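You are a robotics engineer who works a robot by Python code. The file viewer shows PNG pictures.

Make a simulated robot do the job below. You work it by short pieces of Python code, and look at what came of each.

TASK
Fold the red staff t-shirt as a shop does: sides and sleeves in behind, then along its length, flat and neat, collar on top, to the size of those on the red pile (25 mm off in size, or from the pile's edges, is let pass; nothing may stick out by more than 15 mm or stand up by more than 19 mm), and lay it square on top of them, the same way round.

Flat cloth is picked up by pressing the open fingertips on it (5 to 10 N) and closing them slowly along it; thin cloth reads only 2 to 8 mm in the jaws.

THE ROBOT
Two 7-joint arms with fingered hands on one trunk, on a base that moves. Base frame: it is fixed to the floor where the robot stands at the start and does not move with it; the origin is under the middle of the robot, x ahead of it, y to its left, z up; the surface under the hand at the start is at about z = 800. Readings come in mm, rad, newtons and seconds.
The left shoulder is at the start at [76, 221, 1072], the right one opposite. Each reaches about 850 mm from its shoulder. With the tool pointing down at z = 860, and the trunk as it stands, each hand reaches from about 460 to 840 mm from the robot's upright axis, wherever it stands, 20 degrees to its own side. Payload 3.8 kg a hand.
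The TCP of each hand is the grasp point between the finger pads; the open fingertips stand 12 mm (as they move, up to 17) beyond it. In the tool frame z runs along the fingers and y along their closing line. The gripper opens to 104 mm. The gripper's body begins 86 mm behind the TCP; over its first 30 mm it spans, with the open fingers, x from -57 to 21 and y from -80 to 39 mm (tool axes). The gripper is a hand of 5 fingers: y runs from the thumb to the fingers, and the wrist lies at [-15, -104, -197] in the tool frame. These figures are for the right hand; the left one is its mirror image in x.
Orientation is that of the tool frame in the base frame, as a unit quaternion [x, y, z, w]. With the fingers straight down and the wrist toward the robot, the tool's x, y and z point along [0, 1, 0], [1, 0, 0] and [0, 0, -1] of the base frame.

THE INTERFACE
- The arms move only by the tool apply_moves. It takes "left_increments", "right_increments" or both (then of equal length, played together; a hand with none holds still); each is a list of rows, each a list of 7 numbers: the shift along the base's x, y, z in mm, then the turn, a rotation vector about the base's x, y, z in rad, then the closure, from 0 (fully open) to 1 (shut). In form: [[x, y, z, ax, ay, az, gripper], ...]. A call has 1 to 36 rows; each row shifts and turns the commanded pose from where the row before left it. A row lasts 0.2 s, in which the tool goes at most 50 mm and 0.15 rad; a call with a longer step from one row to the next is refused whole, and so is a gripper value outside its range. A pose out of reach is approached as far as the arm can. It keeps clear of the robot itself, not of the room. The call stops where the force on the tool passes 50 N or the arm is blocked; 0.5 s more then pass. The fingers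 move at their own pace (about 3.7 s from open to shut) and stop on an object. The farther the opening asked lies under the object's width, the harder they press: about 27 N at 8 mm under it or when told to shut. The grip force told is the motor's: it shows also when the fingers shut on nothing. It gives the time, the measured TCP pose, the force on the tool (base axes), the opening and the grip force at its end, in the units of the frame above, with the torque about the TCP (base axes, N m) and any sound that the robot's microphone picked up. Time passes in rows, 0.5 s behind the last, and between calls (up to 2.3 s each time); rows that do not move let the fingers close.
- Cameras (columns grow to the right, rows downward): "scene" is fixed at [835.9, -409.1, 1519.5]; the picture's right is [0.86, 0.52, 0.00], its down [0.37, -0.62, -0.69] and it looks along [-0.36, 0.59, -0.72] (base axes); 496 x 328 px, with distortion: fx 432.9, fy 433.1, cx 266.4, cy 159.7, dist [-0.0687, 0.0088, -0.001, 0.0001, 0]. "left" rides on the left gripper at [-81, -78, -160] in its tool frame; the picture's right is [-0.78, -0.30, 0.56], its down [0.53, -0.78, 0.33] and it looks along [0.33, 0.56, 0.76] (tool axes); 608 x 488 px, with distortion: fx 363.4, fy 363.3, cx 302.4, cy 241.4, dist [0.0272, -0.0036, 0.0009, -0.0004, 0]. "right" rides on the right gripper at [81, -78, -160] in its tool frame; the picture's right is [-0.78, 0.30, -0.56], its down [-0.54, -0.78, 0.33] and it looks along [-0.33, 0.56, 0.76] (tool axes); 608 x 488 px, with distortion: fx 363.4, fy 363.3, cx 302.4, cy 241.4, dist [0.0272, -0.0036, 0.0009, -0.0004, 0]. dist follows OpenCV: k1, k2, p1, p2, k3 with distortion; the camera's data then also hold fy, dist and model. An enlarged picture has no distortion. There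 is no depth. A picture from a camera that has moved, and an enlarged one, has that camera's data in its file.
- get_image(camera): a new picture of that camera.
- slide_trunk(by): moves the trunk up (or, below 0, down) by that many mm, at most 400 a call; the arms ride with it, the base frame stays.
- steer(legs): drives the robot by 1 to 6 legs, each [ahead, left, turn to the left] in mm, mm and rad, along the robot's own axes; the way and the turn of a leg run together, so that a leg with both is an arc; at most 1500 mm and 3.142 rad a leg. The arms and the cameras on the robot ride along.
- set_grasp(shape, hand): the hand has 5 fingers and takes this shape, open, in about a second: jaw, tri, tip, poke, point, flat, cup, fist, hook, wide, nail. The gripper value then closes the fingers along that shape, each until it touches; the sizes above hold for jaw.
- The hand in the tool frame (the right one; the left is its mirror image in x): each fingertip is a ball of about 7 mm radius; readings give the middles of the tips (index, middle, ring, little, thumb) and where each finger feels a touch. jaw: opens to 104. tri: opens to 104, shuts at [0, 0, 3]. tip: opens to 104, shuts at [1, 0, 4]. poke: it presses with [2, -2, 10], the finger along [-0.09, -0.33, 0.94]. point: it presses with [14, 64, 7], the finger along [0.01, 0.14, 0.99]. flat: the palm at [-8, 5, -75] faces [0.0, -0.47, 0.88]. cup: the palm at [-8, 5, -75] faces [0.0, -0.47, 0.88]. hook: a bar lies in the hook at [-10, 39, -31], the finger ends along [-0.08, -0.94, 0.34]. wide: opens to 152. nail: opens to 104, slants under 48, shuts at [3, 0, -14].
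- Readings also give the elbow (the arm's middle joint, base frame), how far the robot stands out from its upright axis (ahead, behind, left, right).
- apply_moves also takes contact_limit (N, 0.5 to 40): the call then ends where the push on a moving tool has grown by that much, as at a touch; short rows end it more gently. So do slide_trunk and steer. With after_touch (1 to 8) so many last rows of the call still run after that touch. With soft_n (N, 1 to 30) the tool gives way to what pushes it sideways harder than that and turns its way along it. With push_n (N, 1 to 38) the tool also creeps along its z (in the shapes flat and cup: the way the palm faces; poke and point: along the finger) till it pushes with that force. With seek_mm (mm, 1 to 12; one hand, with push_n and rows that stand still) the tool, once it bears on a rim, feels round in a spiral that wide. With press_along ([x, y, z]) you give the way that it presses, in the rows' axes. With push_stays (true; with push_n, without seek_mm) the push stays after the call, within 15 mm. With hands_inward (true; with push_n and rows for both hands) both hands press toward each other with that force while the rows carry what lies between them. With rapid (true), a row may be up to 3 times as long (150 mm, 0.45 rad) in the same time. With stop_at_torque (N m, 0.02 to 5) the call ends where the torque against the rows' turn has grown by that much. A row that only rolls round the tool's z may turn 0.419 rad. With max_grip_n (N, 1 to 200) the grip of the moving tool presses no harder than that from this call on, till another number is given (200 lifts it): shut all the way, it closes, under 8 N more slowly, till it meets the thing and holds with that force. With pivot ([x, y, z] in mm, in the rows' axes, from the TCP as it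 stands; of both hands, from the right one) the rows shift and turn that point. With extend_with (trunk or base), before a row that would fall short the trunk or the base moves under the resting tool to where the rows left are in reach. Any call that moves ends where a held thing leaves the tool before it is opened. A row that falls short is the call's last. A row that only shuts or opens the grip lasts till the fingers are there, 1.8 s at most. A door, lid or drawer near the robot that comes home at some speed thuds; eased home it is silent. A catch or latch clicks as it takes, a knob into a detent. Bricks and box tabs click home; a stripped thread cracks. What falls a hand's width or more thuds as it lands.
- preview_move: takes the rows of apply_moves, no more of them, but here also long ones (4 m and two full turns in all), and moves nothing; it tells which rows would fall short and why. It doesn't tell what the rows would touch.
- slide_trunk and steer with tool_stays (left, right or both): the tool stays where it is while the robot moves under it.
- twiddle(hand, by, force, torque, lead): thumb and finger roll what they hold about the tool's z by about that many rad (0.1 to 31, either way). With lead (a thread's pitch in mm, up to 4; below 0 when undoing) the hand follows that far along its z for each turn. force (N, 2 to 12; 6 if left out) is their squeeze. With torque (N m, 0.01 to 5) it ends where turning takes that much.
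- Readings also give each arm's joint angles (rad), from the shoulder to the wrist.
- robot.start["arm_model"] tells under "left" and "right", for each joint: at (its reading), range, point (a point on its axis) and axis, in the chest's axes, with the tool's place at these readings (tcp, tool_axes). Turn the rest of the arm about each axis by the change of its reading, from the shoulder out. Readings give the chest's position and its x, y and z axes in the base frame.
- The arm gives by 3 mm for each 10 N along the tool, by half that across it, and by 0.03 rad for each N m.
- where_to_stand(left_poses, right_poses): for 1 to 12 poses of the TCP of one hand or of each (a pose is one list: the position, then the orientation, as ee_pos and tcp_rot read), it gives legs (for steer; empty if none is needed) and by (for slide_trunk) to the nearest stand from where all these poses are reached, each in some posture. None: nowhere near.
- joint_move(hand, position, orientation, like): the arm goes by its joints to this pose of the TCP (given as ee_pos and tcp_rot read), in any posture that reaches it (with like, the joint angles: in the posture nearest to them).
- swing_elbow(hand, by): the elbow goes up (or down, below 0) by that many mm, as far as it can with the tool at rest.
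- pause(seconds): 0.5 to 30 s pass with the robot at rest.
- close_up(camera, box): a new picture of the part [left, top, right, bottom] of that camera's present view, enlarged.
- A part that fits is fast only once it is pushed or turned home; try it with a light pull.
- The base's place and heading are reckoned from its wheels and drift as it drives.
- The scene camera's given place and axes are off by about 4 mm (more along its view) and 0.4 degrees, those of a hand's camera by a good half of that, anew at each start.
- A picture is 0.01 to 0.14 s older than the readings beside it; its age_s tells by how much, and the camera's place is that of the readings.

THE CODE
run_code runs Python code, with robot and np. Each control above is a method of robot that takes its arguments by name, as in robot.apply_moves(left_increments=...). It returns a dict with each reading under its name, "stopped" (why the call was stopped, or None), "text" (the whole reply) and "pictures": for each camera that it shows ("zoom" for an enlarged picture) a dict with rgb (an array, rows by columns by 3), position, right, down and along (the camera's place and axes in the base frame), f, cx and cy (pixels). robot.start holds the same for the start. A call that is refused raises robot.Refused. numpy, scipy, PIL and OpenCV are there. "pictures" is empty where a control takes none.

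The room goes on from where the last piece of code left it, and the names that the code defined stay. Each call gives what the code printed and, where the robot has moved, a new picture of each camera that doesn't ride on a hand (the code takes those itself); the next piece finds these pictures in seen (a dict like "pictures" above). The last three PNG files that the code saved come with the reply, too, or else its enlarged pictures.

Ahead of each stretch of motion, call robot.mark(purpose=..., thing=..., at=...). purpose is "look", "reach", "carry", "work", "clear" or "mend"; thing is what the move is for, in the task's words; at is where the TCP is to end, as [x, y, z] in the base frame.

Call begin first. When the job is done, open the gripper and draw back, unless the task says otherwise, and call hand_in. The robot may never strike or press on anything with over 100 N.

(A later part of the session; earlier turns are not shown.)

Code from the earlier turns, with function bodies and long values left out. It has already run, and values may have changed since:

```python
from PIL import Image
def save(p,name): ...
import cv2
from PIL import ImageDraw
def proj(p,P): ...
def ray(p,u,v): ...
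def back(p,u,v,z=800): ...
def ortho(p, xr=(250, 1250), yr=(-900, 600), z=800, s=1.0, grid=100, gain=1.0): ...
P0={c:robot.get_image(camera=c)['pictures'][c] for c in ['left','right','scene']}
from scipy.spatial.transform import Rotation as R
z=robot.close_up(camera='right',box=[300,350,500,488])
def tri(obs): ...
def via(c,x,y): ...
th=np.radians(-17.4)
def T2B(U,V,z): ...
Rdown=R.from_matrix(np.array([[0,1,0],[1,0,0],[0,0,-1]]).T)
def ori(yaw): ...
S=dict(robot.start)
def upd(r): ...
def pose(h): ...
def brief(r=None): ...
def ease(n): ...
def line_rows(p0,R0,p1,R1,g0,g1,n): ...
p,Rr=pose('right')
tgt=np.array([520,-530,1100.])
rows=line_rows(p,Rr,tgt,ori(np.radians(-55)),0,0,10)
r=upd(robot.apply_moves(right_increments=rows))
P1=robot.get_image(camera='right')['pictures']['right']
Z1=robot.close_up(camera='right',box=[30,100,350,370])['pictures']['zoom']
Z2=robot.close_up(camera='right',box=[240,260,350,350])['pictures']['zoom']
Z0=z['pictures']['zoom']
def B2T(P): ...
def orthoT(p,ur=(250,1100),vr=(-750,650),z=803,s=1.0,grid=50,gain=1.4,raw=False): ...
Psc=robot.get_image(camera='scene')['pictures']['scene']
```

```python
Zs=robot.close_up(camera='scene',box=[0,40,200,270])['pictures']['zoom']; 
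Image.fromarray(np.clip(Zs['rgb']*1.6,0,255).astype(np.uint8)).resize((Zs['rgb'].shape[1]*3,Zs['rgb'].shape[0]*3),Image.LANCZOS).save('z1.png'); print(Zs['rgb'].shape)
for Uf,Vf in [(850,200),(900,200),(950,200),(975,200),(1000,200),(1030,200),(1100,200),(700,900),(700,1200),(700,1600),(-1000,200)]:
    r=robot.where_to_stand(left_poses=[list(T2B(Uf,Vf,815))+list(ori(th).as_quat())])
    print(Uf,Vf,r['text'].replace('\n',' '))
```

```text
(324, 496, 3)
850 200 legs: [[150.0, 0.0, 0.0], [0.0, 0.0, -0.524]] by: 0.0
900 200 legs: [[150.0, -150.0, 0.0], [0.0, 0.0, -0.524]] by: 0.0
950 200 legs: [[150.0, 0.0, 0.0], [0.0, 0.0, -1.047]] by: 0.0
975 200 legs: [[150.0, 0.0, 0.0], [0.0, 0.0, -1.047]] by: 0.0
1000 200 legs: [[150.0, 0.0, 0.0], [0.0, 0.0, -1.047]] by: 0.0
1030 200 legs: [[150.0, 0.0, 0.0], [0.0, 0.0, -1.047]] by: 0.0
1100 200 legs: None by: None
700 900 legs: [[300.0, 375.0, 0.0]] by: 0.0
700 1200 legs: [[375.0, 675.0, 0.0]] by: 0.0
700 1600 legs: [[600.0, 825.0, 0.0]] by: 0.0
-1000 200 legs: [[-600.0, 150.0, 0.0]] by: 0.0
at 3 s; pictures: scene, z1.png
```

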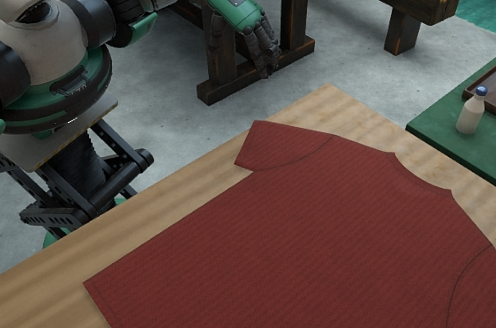

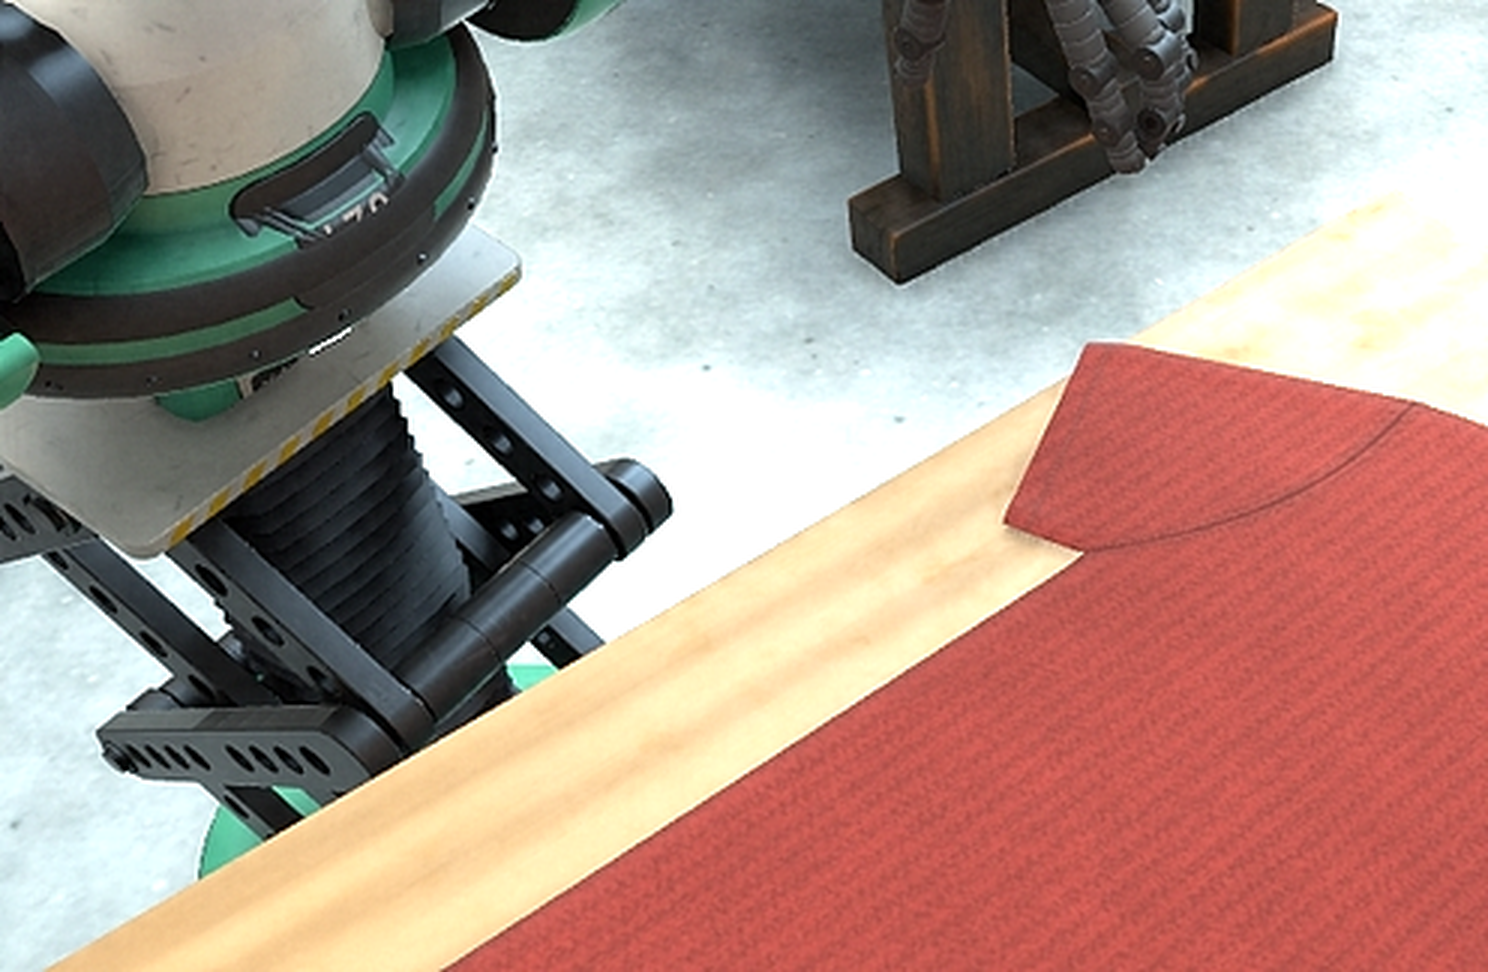

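```python
def sym(p,a,b):
    o1,d1=ray(p,*a); o2,d2=ray(p,*b); m=np.array([1,-1,1.]); o2=o2*m+np.array([0,5,0]); d2=d2*m
    A=np.zeros((3,3));bb=np.zeros(3)
    for o,d in[(o1,d1),(o2,d2)]:
        M=np.eye(3)-np.outer(d,d);A+=M;bb+=M@o
    X=np.linalg.solve(A,bb); return np.round(X),np.linalg.norm(np.cross(X-o1,d1))
print('plate',sym(Zs,(524/3,260/3),(152/3,552/3)))
print('knee',sym(Zs,(622/3,545/3),(425/3,735/3)))
AM=robot.start['arm_model']
def fk(h,q,cp,cax):
    m=AM[h]; Rm=np.eye(3); t=np.zeros(3); pts=[];axs=[]
    for i in range(7):
        a=np.array(m['axis'][i]); a=a/np.linalg.norm(a); c=np.array(m['point'][i])
        pts.append(Rm@c+t); axs.append(Rm@a)
        Ri=R.from_rotvec(a*(q[i]-m['at'][i])).as_matrix()
        t=Rm@(c-Ri@c)+t; Rm=Rm@Ri
    C=np.array(cax).T
    P=C@(Rm@np.array(m['tcp'])+t)+cp; Rt=C@Rm@np.array(m['tool_axes']).T
    return P,Rt,np.array(pts)@C.T+cp,np.array(axs)@C.T
P,Rt,pts,axs=fk('right',S['right_joint angles'],np.array(S['chest position']),S['chest axes'])
print(P,R.from_matrix(Rt).as_quat(),S['right_ee_pos'],S['right_tcp_rot']); print(np.round(pts)); print(S['text'])
```

```text
plate (array([ 64., 142., 829.]), np.float64(3.0404025253995384))
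knee (array([145.,  90., 663.]), np.float64(1.956739409343336))
[ 519.70192683 -529.88643308 1100.26995124] [ 9.53928998e-01  3.00021873e-01 -2.58330878e-05 -2.51810789e-03] [519.7, -529.7, 1099.5] [0.954, 0.3, -0.001, -0.003]
[[  76. -152. 1072.]
 [  76. -221. 1072.]
 [ 103. -305. 1075.]
 [ 188. -491. 1100.]
 [ 276. -499. 1163.]
 [ 448. -454. 1298.]
 [ 467. -481. 1254.]]
time: 2.5
left_ee_pos: [454.1, 145.8, 1071.2]
left_tcp_rot: [0.708, 0.707, 0.001, 0.005]
left_force: [0.1, -0.2, 0.1]
left_wrist_torque: [0.04, 0.02, 0.01]
left_grip_width: 103.7
left_finger_force: 0.0
left_shape: jaw
left_fingertips: [[-6.1, 57.8, 3.3], [10.5, 58.4, 3.6], [28.3, 60.3, 0.2], [42.7, 57.6, -19.2], [-0.1, -59.2, 2.0]]
left_joint angles: [2.142, 0.986, -1.265, 2.182, 1.454, -1.696, 1.162]
left_elbow: [247.0, 449.0, 1141.1]
right_ee_pos: [519.7, -529.7, 1099.5]
right_tcp_rot: [0.954, 0.3, -0.001, -0.003]
right_force: [0.2, 0.1, -0.4]
right_wrist_torque: [-0.02, 0.01, -0.01]
right_grip_width: 103.7
right_finger_force: 0.0
right_shape: jaw
right_fingertips: [[5.3, 57.8, 2.8], [-11.0, 59.1, 4.3], [-27.9, 58.9, 0.4], [-43.2, 56.9, -19.0], [0.5, -58.6, 1.9]]
right_joint angles: [1.918, 1.257, -1.031, 1.504, 0.932, -1.895, 0.909]
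right_elbow: [187.9, -491.0, 1100.0]
right joints allow a turn about the tool's z of: [0.349, -1.92]
trunk travel left (down, up): [-159.0, 298.0]
robot x, y, heading: [-0.0, 2.6, -0.001]
stands out: [570.0, 320.0, 520.0, 610.0]
chest position: [37.2, -0.1, 1080.6]
chest axes: [[0.973, 0.0, -0.2309], [0.0, 1.0, 0.0], [0.2309, 0.0, 0.973]]
at 3 s; pictures: none, as the robot has not moved
```

```python
from scipy.optimize import least_squares
CP=np.array([37.2,0,1081.]); CAX=S['chest axes']
def ik(h,P,Rt,q0=None,dz=0):
    rg=np.array(AM[h]['range']); q0=np.array(AM[h]['at'] if q0 is None else q0)
    lo=rg[:,0]+0.03;hi=rg[:,1]-0.03
    q0=np.clip(q0,lo+1e-3,hi-1e-3)
    cp=CP+np.array([0,0,dz])
    def f(q):
        p,r,_,_=fk(h,q,cp,CAX)
        return np.r_[p-P,200*R.from_matrix(r@Rt.T).as_rotvec(),0.5*(q-q0)]
    s=least_squares(f,q0,bounds=(lo,hi),max_nfev=60)
    return s.x,float(np.linalg.norm(s.fun[:6]))
def rel(stand,U,V,z,yaw):
    u0,v0,hd=stand; c,s=np.cos(hd),np.sin(hd)
    return np.array([c*(U-u0)+s*(V-v0),-s*(U-u0)+c*(V-v0),z]),ori(yaw-hd).as_matrix()
def chk(h,stand,U,V,z,yaw,dz=0):
    P,Rt=rel(stand,U,V,z,yaw); q,e=ik(h,P,Rt,dz=dz)
    rg=np.array(AM[h]['range']); m=np.minimum(q-rg[:,0],rg[:,1]-q)
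    el=fk(h,q,CP+np.array([0,0,dz]),CAX)[2][3]
    return f'{h} rel {np.round(P)} err {e:.1f} q {np.round(q,2)} margin {m.min():.2f}(j{m.argmin()+1}) elbow {np.round(el)}'
d=np.radians
for u0 in[0,-40]:
    st=(u0,110,0); print(st)
    for a in[('left',345,350,815,0),('left',345,350,815,d(20)),('left',530,350,990,0),('left',715,350,820,0),('right',445,-124,815,0),('right',615,-124,820,0)]:
        print(chk(a[0],st,*a[1:]))
for st in[(180,110,0),(170,130,d(-12)),(170,150,d(-20))]:
    print(st)
    for a in[('left',990,350,815,0),('left',990,350,815,d(-20)),('left',805,350,990,0),('left',620,350,820,0),('right',890,-124,815,0),('right',720,-124,820,0)]:
        print(chk(a[0],st,*a[1:]))
```

```text
(0, 110, 0)
left rel [345. 240. 815.] err 59.3 q [ 0.17  1.76 -0.19  2.48  1.11 -0.95  1.06] margin 0.03(j4) elbow [ 108.  509. 1121.]
left rel [345. 240. 815.] err 61.2 q [ 0.4   0.88 -0.31  2.48  0.55 -1.96  1.1 ] margin 0.03(j4) elbow [135. 441. 887.]
left rel [530. 240. 990.] err 0.0 q [ 1.96  1.2  -1.39  2.07  1.28 -1.41  0.87] margin 0.45(j4) elbow [ 206.  483. 1098.]
left rel [715. 240. 820.] err 0.0 q [ 1.69  0.72 -1.55  1.25  1.13 -0.95  0.66] margin 1.02(j3) elbow [ 313.  393. 1045.]
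right rel [ 445. -234.  815.] err 0.0 q [ 1.39  1.44 -1.38  2.43  0.79 -1.15  1.15] margin 0.08(j4) elbow [ 139. -507. 1051.]
right rel [ 615. -234.  820.] err 0.0 q [ 1.42  0.99 -1.25  1.77  0.9  -1.14  0.84] margin 0.74(j4) elbow [ 250. -450. 1012.]
(-40, 110, 0)
left rel [385. 240. 815.] err 31.9 q [ 0.3   1.48 -0.27  2.48  0.92 -1.18  1.02] margin 0.03(j4) elbow [ 106.  511. 1041.]
left rel [385. 240. 815.] err 33.2 q [ 0.48  1.06 -0.42  2.48  0.6  -1.77  1.23] margin 0.03(j4) elbow [139. 471. 931.]
left rel [570. 240. 990.] err 0.0 q [ 1.95  1.1  -1.41  1.91  1.26 -1.38  0.82] margin 0.60(j4) elbow [ 231.  469. 1100.]
left rel [755. 240. 820.] err 0.0 q [ 1.68  0.56 -1.51  0.95  1.2  -0.92  0.5 ] margin 0.92(j4) elbow [ 337.  352. 1041.]
right rel [ 485. -234.  815.] err 0.0 q [ 1.38  1.33 -1.33  2.29  0.82 -1.16  1.09] margin 0.22(j4) elbow [ 167. -498. 1039.]
right rel [ 655. -234.  820.] err 0.0 q [ 1.45  0.88 -1.25  1.58  0.92 -1.12  0.75] margin 0.89(j6) elbow [ 274. -428. 1009.]
(180, 110, 0)
left rel [810. 240. 815.] err 7.7 q [ 1.65  0.14 -1.03  0.19  1.01 -0.85  0.04] margin 0.16(j4) elbow [ 367.  237. 1043.]
left rel [810. 240. 815.] err 17.7 q [ 1.66  0.19 -1.11  0.19  1.39 -0.85 -0.47] margin 0.16(j4) elbow [ 366.  251. 1042.]
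left rel [625. 240. 990.] err 0.0 q [ 1.94  0.96 -1.42  1.67  1.25 -1.33  0.72] margin 0.67(j6) elbow [ 265.  444. 1102.]
left rel [440. 240. 820.] err 0.0 q [ 1.7   1.48 -1.68  2.45  0.81 -1.13  1.16] margin 0.06(j4) elbow [ 131.  509. 1063.]
right rel [ 710. -234.  815.] err 0.0 q [ 1.49  0.71 -1.25  1.27  0.96 -1.06  0.61] margin 0.95(j6) elbow [ 308. -389. 1008.]
right rel [ 540. -234.  820.] err 0.0 q [ 1.39  1.19 -1.28  2.08  0.87 -1.17  0.99] margin 0.43(j4) elbow [ 203. -482. 1026.]
(170, 130, np.float64(-0.20943951023931956))
left rel [756. 386. 815.] err 0.0 q [ 1.66  0.66 -1.47  0.74  1.26 -0.88  0.38] margin 0.71(j4) elbow [ 323.  376. 1039.]
left rel [756. 386. 815.] err 0.0 q [ 1.61  0.59 -1.27  0.54  1.49 -0.9  -0.28] margin 0.50(j4) elbow [ 331.  361. 1032.]
left rel [575. 347. 990.] err 0.0 q [ 1.96  1.26 -1.42  1.82  1.24 -1.38  0.78] margin 0.62(j6) elbow [ 192.  490. 1094.]
left rel [394. 309. 820.] err 18.0 q [ 0.76  1.8  -0.8   2.48  0.92 -0.98  1.24] margin 0.03(j4) elbow [  70.  510. 1123.]
right rel [757. -99. 815.] err 0.0 q [ 1.58  0.28 -1.28  0.83  1.03 -0.98  0.37] margin 0.68(j2) elbow [ 359. -273. 1016.]
right rel [ 591. -134.  820.] err 0.0 q [ 1.43  0.85 -1.28  1.84  0.88 -1.17  0.82] margin 0.67(j4) elbow [ 279. -421. 1001.]
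(170, 150, np.float64(-0.3490658503988659))
left rel [702. 468. 815.] err 0.0 q [ 1.66  0.93 -1.51  1.    1.21 -0.9   0.54] margin 0.97(j4) elbow [ 271.  439. 1045.]
left rel [702. 468. 815.] err 0.0 q [ 1.58  0.92 -1.35  0.87  1.48 -0.87 -0.07] margin 0.84(j4) elbow [ 272.  436. 1034.]
left rel [528. 405. 990.] err 0.0 q [ 1.98  1.45 -1.42  1.93  1.23 -1.42  0.81] margin 0.58(j4) elbow [ 137.  508. 1087.]
left rel [354. 342. 820.] err 36.9 q [ 0.61  2.08 -0.75  2.48  1.03 -0.76  1.34] margin 0.03(j4) elbow [  50.  486. 1195.]
right rel [770. -11. 815.] err 1.8 q [ 1.67 -0.16 -1.23  0.19  1.19 -0.86 -0.  ] margin 0.16(j4) elbow [ 358. -146. 1043.]
right rel [611. -69. 820.] err 0.0 q [ 1.46  0.66 -1.3   1.69  0.91 -1.15  0.71] margin 0.82(j4) elbow [ 313. -376.  997.]
at 3 s; pictures: none, as the robot has not moved
```

```python
robot.mark(purpose='reach',thing='near sleeve and hem corner of the red t-shirt',at=list(T2B(350,340,880)))
r=upd(robot.steer(legs=[[-54,8,float(th)]])); brief(r); print(S['robot x, y, heading'])
def stand():
    x,y,h=S['robot x, y, heading']; b=B2T([x,y,0]); return (b[0],b[1],h-th)
print(stand())
st=stand()
for a in[('left',352,338,815,d(15)),('left',352,338,815,d(30)),('left',530,345,990,0),('left',705,345,820,d(-15)),('left',705,345,820,d(-30)),('right',455,-122,815,0),('right',615,-122,820,0)]:
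    print(chk(a[0],st,*a[1:]))
```

```text
t 4.3 stopped: None
  left [ 423.6   18.2 1072.1] [0.807 0.59  0.    0.005] F [-0.2, 0.0, -0.2] w 103.7 gf 0.1
  right [ 281.9 -645.7 1100.3] [ 0.988  0.151  0.    -0.002] F [0.3, 0.4, -0.4] w 103.7 gf 0.1
[-54.5, 19.0, -0.305]
(np.float64(-57.68787295700274), np.float64(1.8328430638525397), np.float64(-0.0013127101529866736))
left rel [409. 337. 815.] err 0.6 q [ 1.7   1.79 -1.71  2.48  0.8  -1.09  1.17] margin 0.03(j4) elbow [  41.  513. 1071.]
left rel [409. 337. 815.] err 3.0 q [ 1.54  1.68 -1.55  2.48  0.75 -1.3   1.49] margin 0.03(j4) elbow [  74.  515. 1073.]
left rel [587. 344. 990.] err 0.0 q [ 1.93  1.24 -1.39  1.74  1.35 -1.29  0.52] margin 0.72(j6) elbow [ 195.  489. 1092.]
left rel [762. 344. 820.] err 0.0 q [ 1.62  0.54 -1.25  0.52  1.51 -0.93 -0.37] margin 0.49(j4) elbow [ 339.  346. 1033.]
left rel [762. 344. 820.] err 7.9 q [ 1.67  0.39 -1.15  0.19  1.67 -1.03 -0.88] margin 0.16(j4) elbow [ 355.  308. 1046.]
right rel [ 513. -123.  815.] err 0.0 q [ 1.39  0.91 -1.32  2.15  0.71 -1.41  1.23] margin 0.36(j4) elbow [ 264. -434.  997.]
right rel [ 673. -123.  820.] err 0.0 q [ 1.51  0.59 -1.31  1.46  0.82 -1.21  0.9 ] margin 0.80(j6) elbow [ 325. -360. 1004.]
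at 4 s; pictures: scene
```

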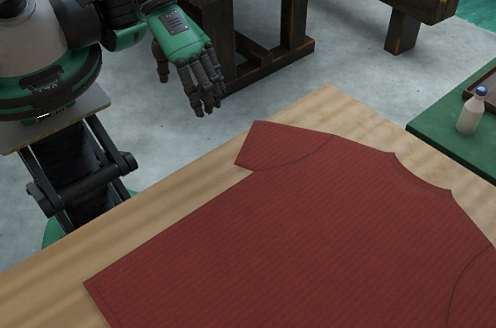

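```python
def oriT(yaw,pitch=0,roll=0):
    # yaw in table axes; pitch>0: fingers lean forward (toward tool y); roll about tool y
    return R.from_euler('z',th+yaw)*R.from_euler('y',-pitch)*R.from_euler('x',roll)*Rdown
def G(w): return float(np.clip(1-w/104.,0,1))
def rows_from(h,poses,start=None):
    p,Rr=start or pose(h); out=[]
    for (P,Rn,g) in poses:
        Pb=T2B(*P); out.append([float(v) for v in list(Pb-p)+list((Rn*Rr.inv()).as_rotvec())+[g]]); p,Rr=Pb,Rn
    return out
def seg(P0_,R0,g0,P1_,R1,g1,n,bump=(0,0,0),ez=True):
    s=ease(n) if ez else np.arange(n+1)/n; rv=(R1*R0.inv()).as_rotvec(); P0_=np.array(P0_,float);P1_=np.array(P1_,float)
    return [(P0_+(P1_-P0_)*s[i]+np.array(bump)*4*s[i]*(1-s[i]),R.from_rotvec(rv*s[i])*R0,g0+(g1-g0)*i/n) for i in range(1,n+1)]
def cur(h):
    p,Rr=pose(h); return B2T(p),Rr
def tips(h):
    p,Rr=pose(h); return np.array([B2T(p+Rr.apply(t)) for t in S[h+'_fingertips']])
for Ug,yw in[(345,15),(352,15),(360,15),(352,25)]:
    L=[((Ug,338,880),oriT(d(yw)),.6),((Ug,338,812),oriT(d(yw)),.6),((530,338,980),oriT(0),1),((705,338,822),oriT(d(-yw)),1)]
    Rr_=[((450,-122,880),oriT(0),.6),((450,-122,812),oriT(0),.6),((530,-122,880),oriT(0),1),((615,-122,822),oriT(0),1)]
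    print(Ug,yw,robot.preview_move(left_increments=rows_from('left',L),right_increments=rows_from('right',Rr_))['text'])
```

```text
345 15 left hand would fall short: row 1, 2 (row 1: joint 4 at its end (1 is at the shoulder); short by 84.0 mm and 0.087 rad; another posture of the arm reaches the last pose; with extend_with the robot looks for a place from which the rows are in reach)
left fingertips at the last pose, as now bent (base frame): [[820.0, 76.0, 819.0], [830.0, 89.0, 818.0], [840.0, 103.0, 822.0], [845.0, 117.0, 841.0], [724.0, 143.0, 820.0]]
right fingertips at the last pose, as now bent (base frame): [[608.0, -312.0, 819.0], [604.0, -328.0, 818.0], [599.0, -345.0, 822.0], [592.0, -358.0, 841.0], [494.0, -283.0, 820.0]]
352 15 left hand would fall short: row 1 (row 1: joint 4 at its end (1 is at the shoulder); short by 46.0 mm and 0.052 rad; another posture of the arm reaches the last pose; with extend_with the robot looks for a place from which the rows are in reach)
left fingertips at the last pose, as now bent (base frame): [[820.0, 76.0, 819.0], [830.0, 89.0, 818.0], [840.0, 103.0, 822.0], [846.0, 117.0, 841.0], [725.0, 143.0, 820.0]]
right fingertips at the last pose, as now bent (base frame): [[608.0, -312.0, 819.0], [604.0, -328.0, 818.0], [599.0, -345.0, 822.0], [592.0, -358.0, 841.0], [494.0, -283.0, 820.0]]
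360 15 every row is in reach
left fingertips at the last pose, as now bent (base frame): [[820.0, 76.0, 819.0], [830.0, 89.0, 818.0], [840.0, 103.0, 822.0], [845.0, 117.0, 841.0], [724.0, 143.0, 820.0]]
right fingertips at the last pose, as now bent (base frame): [[608.0, -312.0, 819.0], [604.0, -328.0, 818.0], [599.0, -345.0, 822.0], [592.0, -358.0, 841.0], [494.0, -283.0, 820.0]]
352 25 left hand would fall short: row 1, 2 (row 1: joint 4 at its end (1 is at the shoulder); short by 65.0 mm and 0.105 rad; another posture of the arm reaches the last pose; with extend_with the robot looks for a place from which the rows are in reach)
left fingertips at the last pose, as now bent (base frame): [[813.0, 68.0, 819.0], [825.0, 80.0, 818.0], [838.0, 92.0, 822.0], [845.0, 105.0, 841.0], [731.0, 152.0, 820.0]]
right fingertips at the last pose, as now bent (base frame): [[608.0, -312.0, 819.0], [604.0, -328.0, 818.0], [599.0, -345.0, 822.0], [592.0, -358.0, 841.0], [494.0, -283.0, 820.0]]
at 4 s; pictures: scene
```

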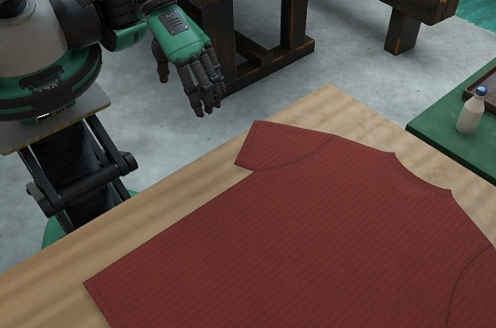

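```python
def move(L=None,Rr=None,preview=False,**kw):
    a={}
    if L is not None: a['left_increments']=rows_from('left',L)
    if Rr is not None: a['right_increments']=rows_from('right',Rr)
    if preview:
        t=robot.preview_move(**a)['text']; return t.split('\n')[0] if t.startswith('every') else t
    r=upd(getattr(robot,'apply_moves')(**a,**kw)); state(r); return r
def state(r=None):
    r=r or S
    print('t',r.get('time'),'stopped:',r.get('stopped'))
    for h in['left','right']:
        p,Rr=cur(h); e=(R.from_euler('z',-th)*Rr*Rdown.inv()).as_euler('ZYX',degrees=True)
        print(' ',h,np.round(p,1),'ypr',np.round(e,1),'F',S[h+'_force'],'w',S[h+'_grip_width'],'gf',S[h+'_finger_force'])
    for l in r['text'].split('\n'):
        if ':' not in l or any(k in l for k in['sound','short','heard','touch']): print('  |',l)
pl,Rl=cur('left'); pr,Rr=cur('right')
L=seg(pl,Rl,0,(342,362,870),oriT(0),G(38),15,bump=(35,0,0)); Rr_=seg(pr,Rr,0,(452,-122,870),oriT(0),G(38),15,bump=(0,0,40))
pv=move(L,Rr_,preview=True); print(pv)
if pv.startswith('every'):
    robot.mark(purpose='reach',thing='near sleeve and hem corner of the red t-shirt',at=list(T2B(342,362,870)))
    move(L,Rr_)
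    print(S['left_fingertips'],S['right_fingertips'])
    PL=robot.get_image(camera='left')['pictures']['left']; PR=robot.get_image(camera='right')['pictures']['right']
    def side(*ims):
        ims=[Image.fromarray(i) if isinstance(i,np.ndarray) else i for i in ims]
        W=sum(i.width for i in ims);H=max(i.height for i in ims); o=Image.new('RGB',(W,H));x=0
        for i in ims: o.paste(i,(x,0));x+=i.width
        return o
    side(PL['rgb'],PR['rgb']).save('h.png')
    side(orthoT(PL,ur=(260,560),vr=(200,500),s=2.3),orthoT(PR,ur=(350,650),vr=(-250,50),s=2.3)).save('o.png')
```

```text
every row is in reach
t 7.9 stopped: None
  left [342.7 362.3 869.7] ypr [ 0.2 -0.1  0.2] F [-0.1, 0.0, 0.1] w 38.2 gf 0.0
  right [ 452.7 -121.4  869.3] ypr [-0.2 -0.  -0.2] F [0.5, 0.2, -0.3] w 36.7 gf 0.0
[[-5.7, 25.7, 3.9], [11.0, 26.2, 2.3], [26.7, 25.7, -0.3], [42.1, 27.3, -11.8], [0.0, -26.8, 2.8]] [[6.2, 25.2, 3.8], [-11.8, 26.7, 4.4], [-26.5, 27.0, -0.1], [-42.7, 29.4, -12.2], [-0.5, -25.0, 3.0]]
at 8 s; pictures: scene, h.png, o.png
```

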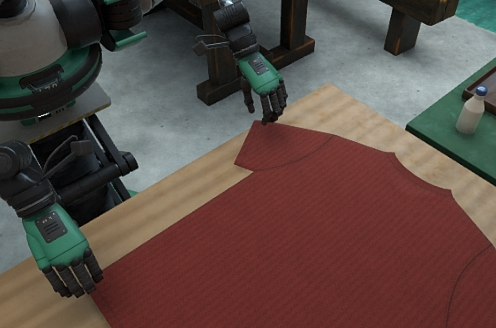

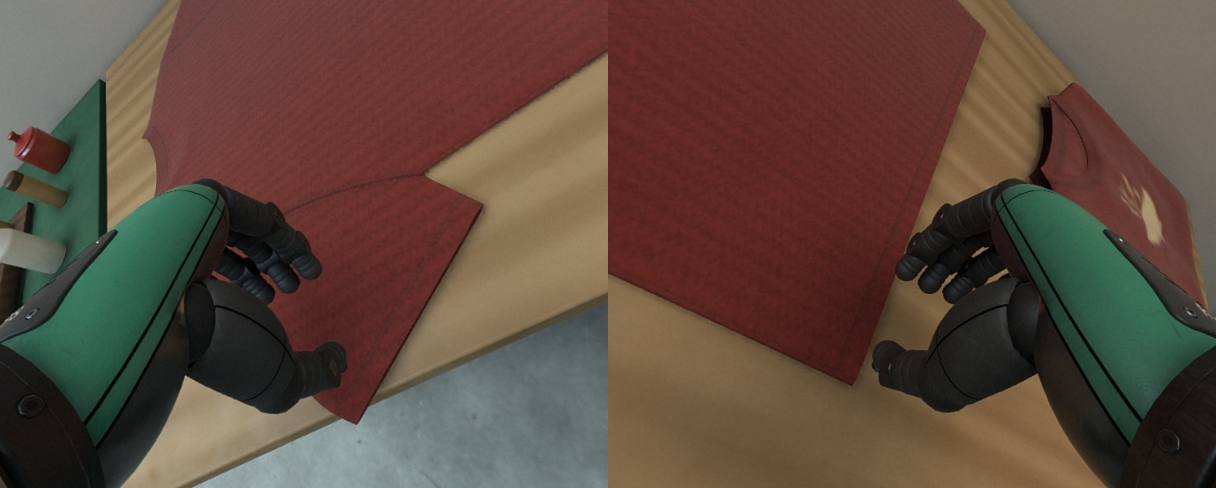

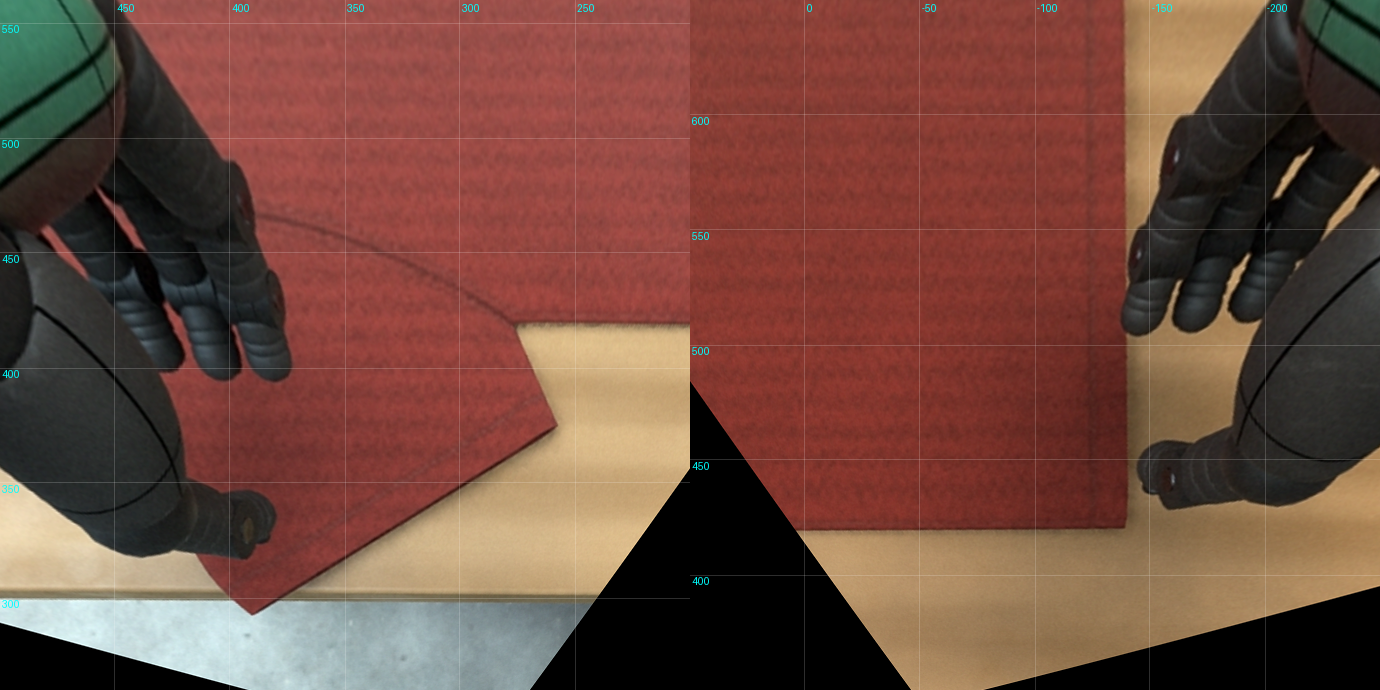

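```python
pl,Rl=cur('left'); pr,Rr=cur('right'); g=G(38)
move(seg(pl,Rl,g,(343,368,826),oriT(0),g,4),seg(pr,Rr,g,(454,-120,826),oriT(0),g,4))
still=lambda g,n:[[0,0,0,0,0,0,g]]*n
r=upd(robot.apply_moves(left_increments=still(g,6),right_increments=still(g,6),push_n=6)); state(r); print(r['text'])
def pics():
    global PL,PR
    PL=robot.get_image(camera='left')['pictures']['left']; PR=robot.get_image(camera='right')['pictures']['right']
    side(PL['rgb'],PR['rgb']).save('h.png')
def zooms(bl=(220,230,440,420),br=(168,230,388,420),gain=1.6):
    a=robot.close_up(camera='left',box=list(bl))['pictures']['zoom']; b=robot.close_up(camera='right',box=list(br))['pictures']['zoom']
    side(*[np.clip(x['rgb']*gain,0,255).astype(np.uint8) for x in(a,b)]).save('z.png'); return a,b
pics(); zooms()
```

```text
t 9.3 stopped: None
  left [342.7 367.6 825.3] ypr [-0.1  0.3 -0.2] F [0.0, 0.0, 0.3] w 38.2 gf 0.1
  right [ 454.2 -120.4  826.1] ypr [0.3 0.  0. ] F [0.3, 0.3, -0.1] w 36.5 gf 0.2
t 10.8 stopped: None
  left [342.8 367.9 813.2] ypr [-0.1  0.3 -0.2] F [-0.2, 0.1, 1.1] w 38.2 gf 0.1
  right [ 454.4 -120.   811.5] ypr [ 0.3 -0.1 -0.1] F [0.2, -0.3, 0.8] w 36.5 gf 0.1
time: 10.8
left_ee_pos: [437.1, 248.6, 813.2]
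left_tcp_rot: [0.806, 0.591, -0.003, -0.001]
left_force: [-0.2, 0.1, 1.1]
left_mean force: [-0.1, -0.17, 0.35]
left_wrist_torque: [0.01, -0.02, 0.01]
left_grip_width: 38.2
left_finger_force: 0.1
left_shape: jaw
left_fingertips: [[-5.7, 25.7, 3.9], [11.0, 26.2, 2.3], [26.7, 25.7, -0.3], [42.1, 27.3, -11.8], [0.0, -26.8, 2.8]]
left_joint angles: [1.693, 1.958, -1.709, 2.412, 1.049, -0.827, 0.642]
left_elbow: [92.9, 498.0, 1077.1]
right_ee_pos: [397.7, -250.4, 811.5]
right_tcp_rot: [0.804, 0.594, 0.0, 0.001]
right_force: [0.2, -0.3, 0.8]
right_mean force: [0.57, 0.11, -0.11]
right_wrist_torque: [-0.02, -0.01, 0.0]
right_grip_width: 36.5
right_finger_force: 0.1
right_shape: jaw
right_fingertips: [[6.2, 26.3, 3.6], [-11.8, 26.7, 4.4], [-26.5, 27.0, -0.1], [-42.7, 29.4, -12.2], [0.1, -27.5, 1.9]]
right_joint angles: [1.419, 0.906, -1.367, 2.159, 0.709, -1.395, 1.255]
right_elbow: [71.0, -477.1, 1002.1]
left joints allow a turn about the tool's z of: [3.665, -2.094]
right joints allow a turn about the tool's z of: [1.745, -4.014]
trunk travel left (down, up): [-158.0, 298.0]
robot x, y, heading: [-54.3, 18.9, -0.305]
stands out: [570.0, 370.0, 570.0, 500.0]
chest position: [-16.9, 5.5, 1081.3]
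chest axes: [[0.9277, -0.2944, -0.2297], [0.3025, 0.9531, 0.0], [0.2189, -0.0695, 0.9733]]
at 11 s; pictures: scene, h.png, z.png
```

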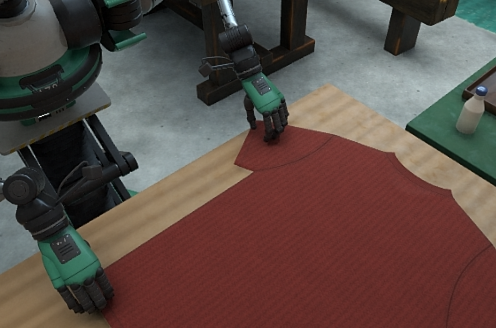

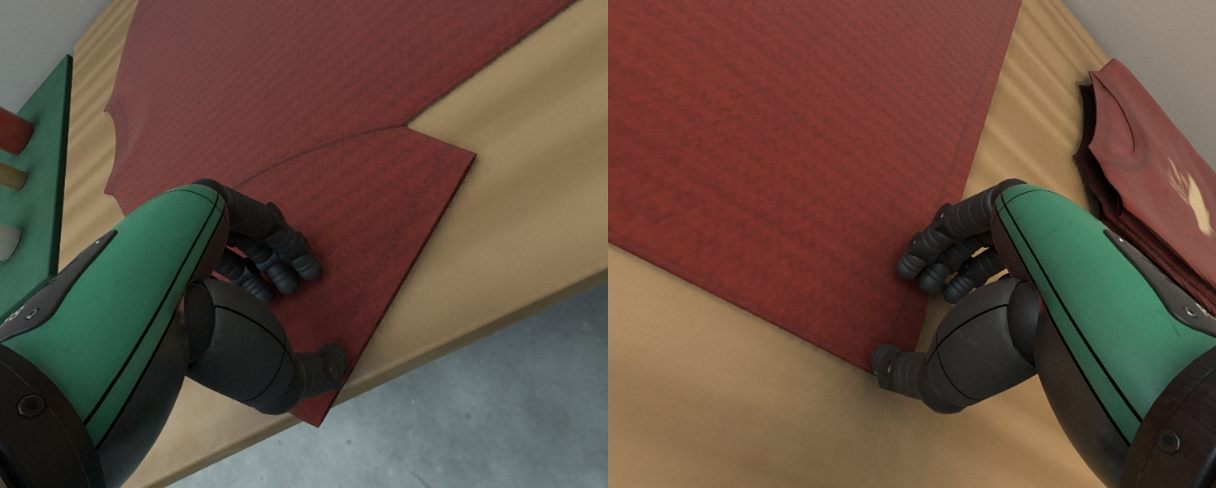

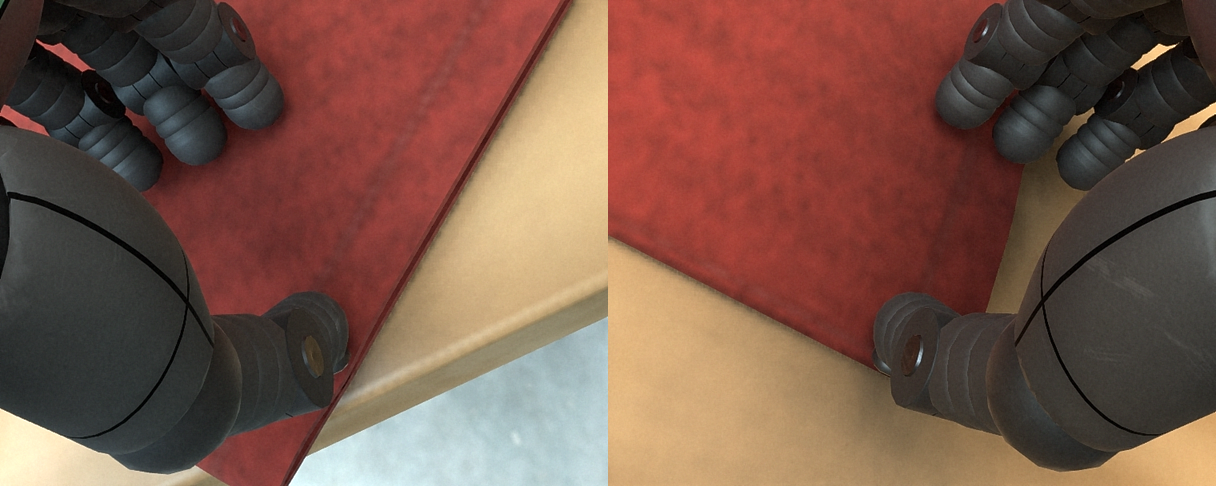

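```python
r=upd(robot.apply_moves(left_increments=still(g,7),right_increments=still(g,7),push_n=7)); state(r)
print([l for l in r['text'].split('\n') if 'touch' in l or 'mean' in l])
if min(S['left_force'][2],S['right_force'][2])>4.5:
    robot.mark(purpose='work',thing='pinch up the near sleeve and hem corner',at=list(T2B(356,368,810)))
    def close_rows(w0,dU,dV=0,n=9,tail=4):
        sh=T2B(dU/n,dV/n,0)
        return [[float(sh[0]),float(sh[1]),0,0,0,0,G(w0*(1-(i+1)/n))] for i in range(n)]+still(1.0,tail)
    r=upd(robot.apply_moves(left_increments=close_rows(38,14),right_increments=close_rows(38,14),push_n=7)); state(r)
    print(S['left_fingertips'],S['right_fingertips'])
    pics(); zooms()
```

```text
t 12.7 stopped: None
  left [342.5 368.  812.7] ypr [-0.1 -0.1 -0.2] F [-0.6, 0.5, 5.7] w 38.2 gf 0.1
  right [ 454.3 -120.   810.3] ypr [ 0.4 -0.4 -0. ] F [0.1, -0.7, 5.9] w 38.5 gf 0.1
['left_mean force: [-0.06, 0.09, 6.0]', 'right_mean force: [0.64, -0.53, 5.74]']
t 15.8 stopped: None
  left [356.5 366.5 812.8] ypr [-0.2 -0.1 -0.4] F [-0.8, -2.1, 7.2] w 4.0 gf 26.9
  right [ 467.6 -119.1  810.4] ypr [ 0.6 -0.5  0.2] F [-0.2, 2.5, 7.7] w 4.7 gf 27.2
[[-1.6, 13.1, 3.9], [11.4, 7.1, 3.0], [27.0, 4.8, 0.0], [43.2, 6.8, -12.4], [-1.1, -0.8, -0.7]] [[0.9, 13.4, 4.8], [-11.9, 6.9, 2.0], [-27.4, 5.0, -0.3], [-43.8, 6.8, -12.6], [2.1, 0.6, -1.4]]
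at 17 s; pictures: scene, h.png, z.png
```

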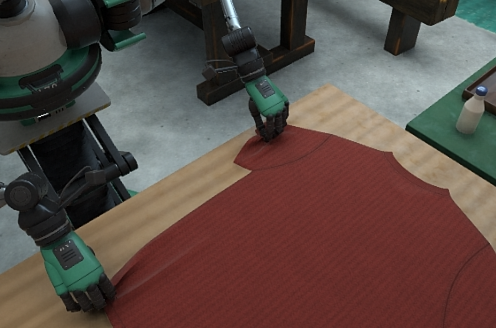

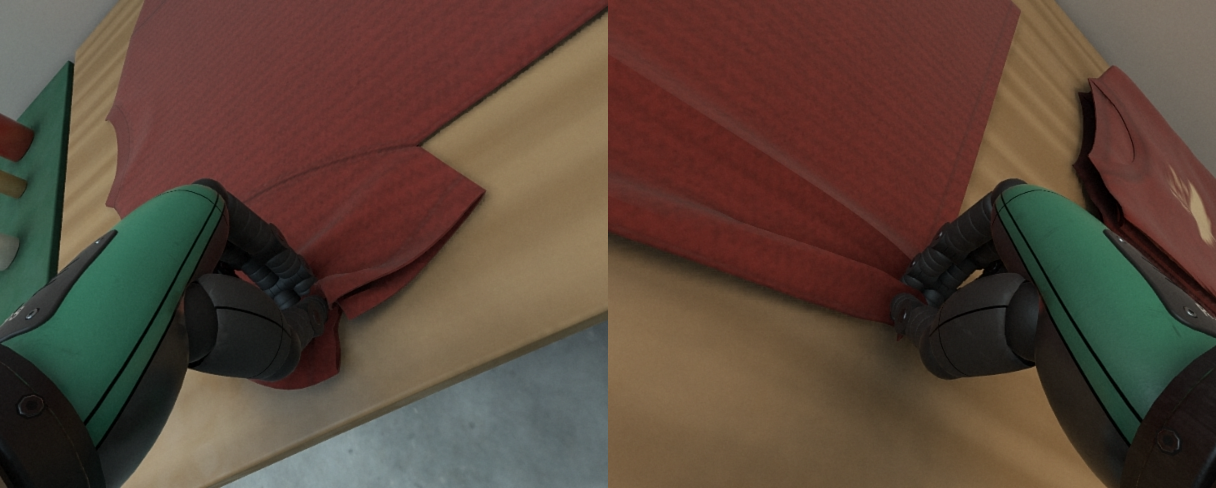

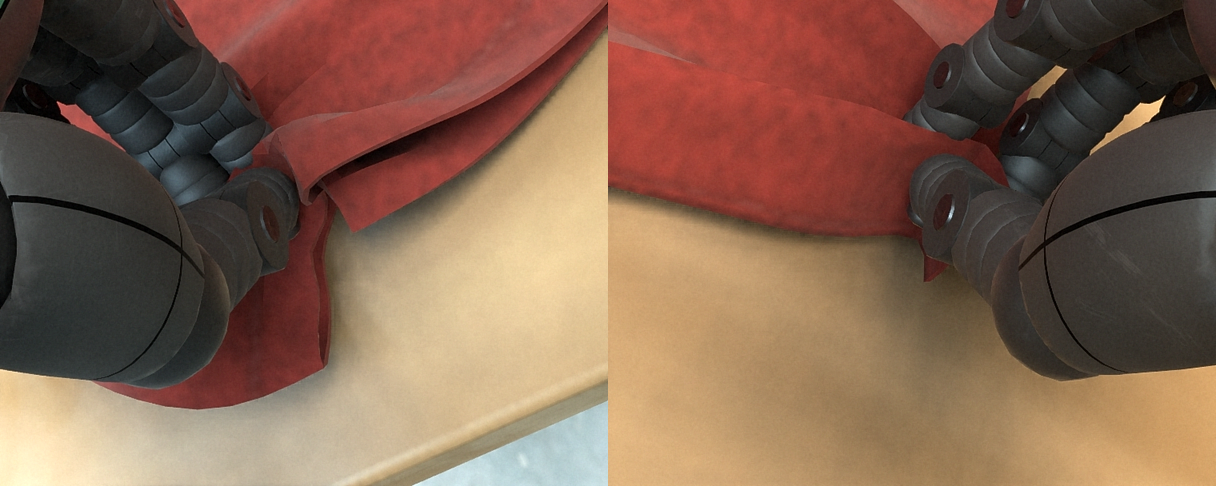

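```python
def arc(P0_,P1_,h,ss,R0=None,R1=None,g=1.0,e=1.0):
    P0_=np.array(P0_,float);P1_=np.array(P1_,float); R0=R0 or oriT(0); R1=R1 or R0; rv=(R1*R0.inv()).as_rotvec()
    return [(P0_+(P1_-P0_)*s+np.array([0,0,h*max(4*s*(1-s),0)**e]),R.from_rotvec(rv*s)*R0,g) for s in ss]
A0l,_=cur('left'); A0r,_=cur('right')
A1l=(689,368,823); A1r=(577,-120,821)
ss=(1-np.cos(np.pi*np.arange(1,25)/24))/2
AL=arc(A0l,A1l,148,ss,e=0.9); AR=arc(A0r,A1r,56,ss,e=0.8)
print(move(AL,AR,preview=True))
robot.mark(purpose='work',thing='fold the near side and sleeve in',at=list(T2B(*A1l)))
move(AL[:12],AR[:12]); pics()
Zs=robot.close_up(camera='scene',box=[40,40,496,328])['pictures']['zoom']; Image.fromarray(np.clip(Zs['rgb']*1.4,0,255).astype(np.uint8)).resize((1240,810),Image.LANCZOS).save('s.png')
```

```text
every row is in reach
t 21.2 stopped: None
  left [522.9 368.1 962.4] ypr [0.2 0.1 0.2] F [-0.3, -0.2, -0.1] w 0.0 gf 26.6
  right [ 522.4 -120.7  868.4] ypr [-0.1  0.4 -0.1] F [0.2, 0.3, -0.7] w 0.0 gf 27.1
at 22 s; pictures: scene, h.png, s.png
```

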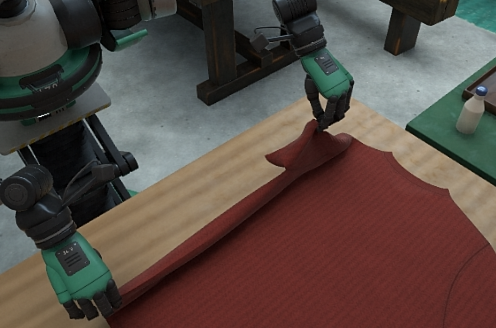

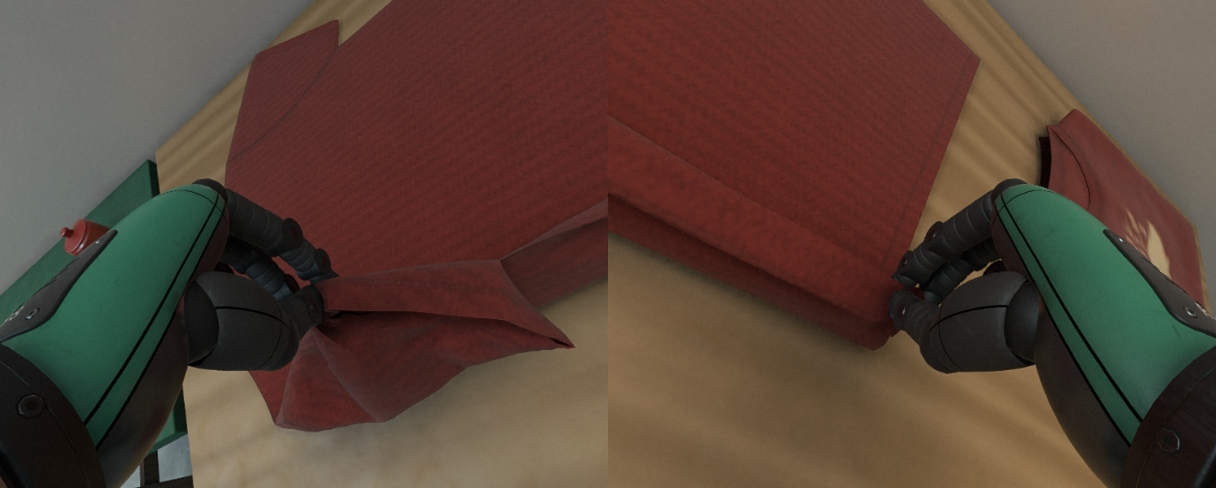

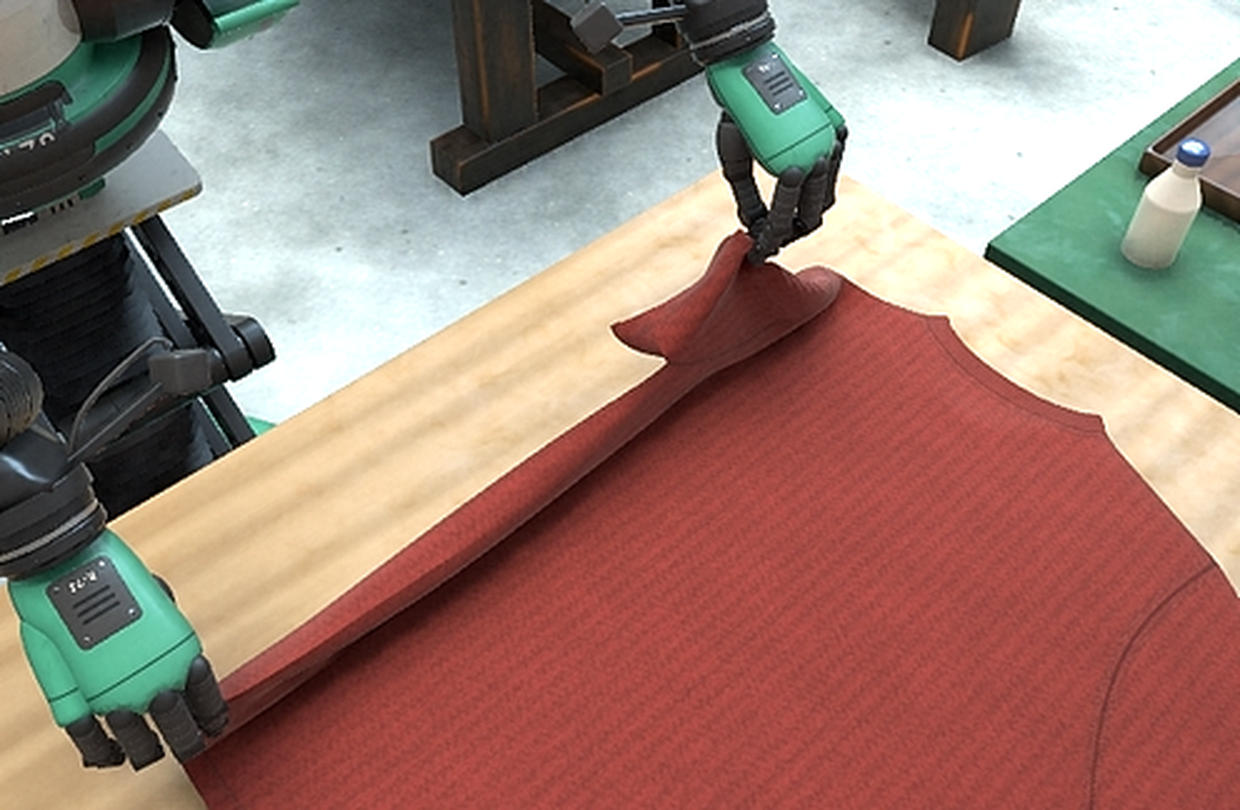

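```python
AR2=[(P,oriT(0,d(-25)*(i+1)/12),g_) for i,(P,_,g_) in enumerate(AR[12:])]
pv=move(AL[12:],AR2,preview=True); print(pv)
if not pv.startswith('every'): AR2=AR[12:]
move(AL[12:],AR2); pics()
def scene(z=806,ur=(280,1000),vr=(-200,620),s=1.5):
    global Zs,Psc
    Zs=robot.close_up(camera='scene',box=[40,60,496,328])['pictures']['zoom']; Psc=robot.get_image(camera='scene')['pictures']['scene']
    Image.fromarray(np.clip(Zs['rgb']*1.4,0,255).astype(np.uint8)).resize((1240,int(1240*Zs['rgb'].shape[0]/Zs['rgb'].shape[1])),Image.LANCZOS).save('s.png')
    orthoT(Psc,ur=ur,vr=vr,z=z,s=s).save('o.png')
scene()
```

```text
every row is in reach
t 28.0 stopped: None
  left [689.  367.6 824.1] ypr [-0.4  0.2  0.1] F [-0.2, 0.1, 0.1] w 0.0 gf 27.3
  right [ 577.3 -120.1  819.7] ypr [-0.2 25.  -0.2] F [0.4, -0.5, 0.2] w 0.0 gf 26.8
at 28 s; pictures: scene, h.png, s.png, o.png
```

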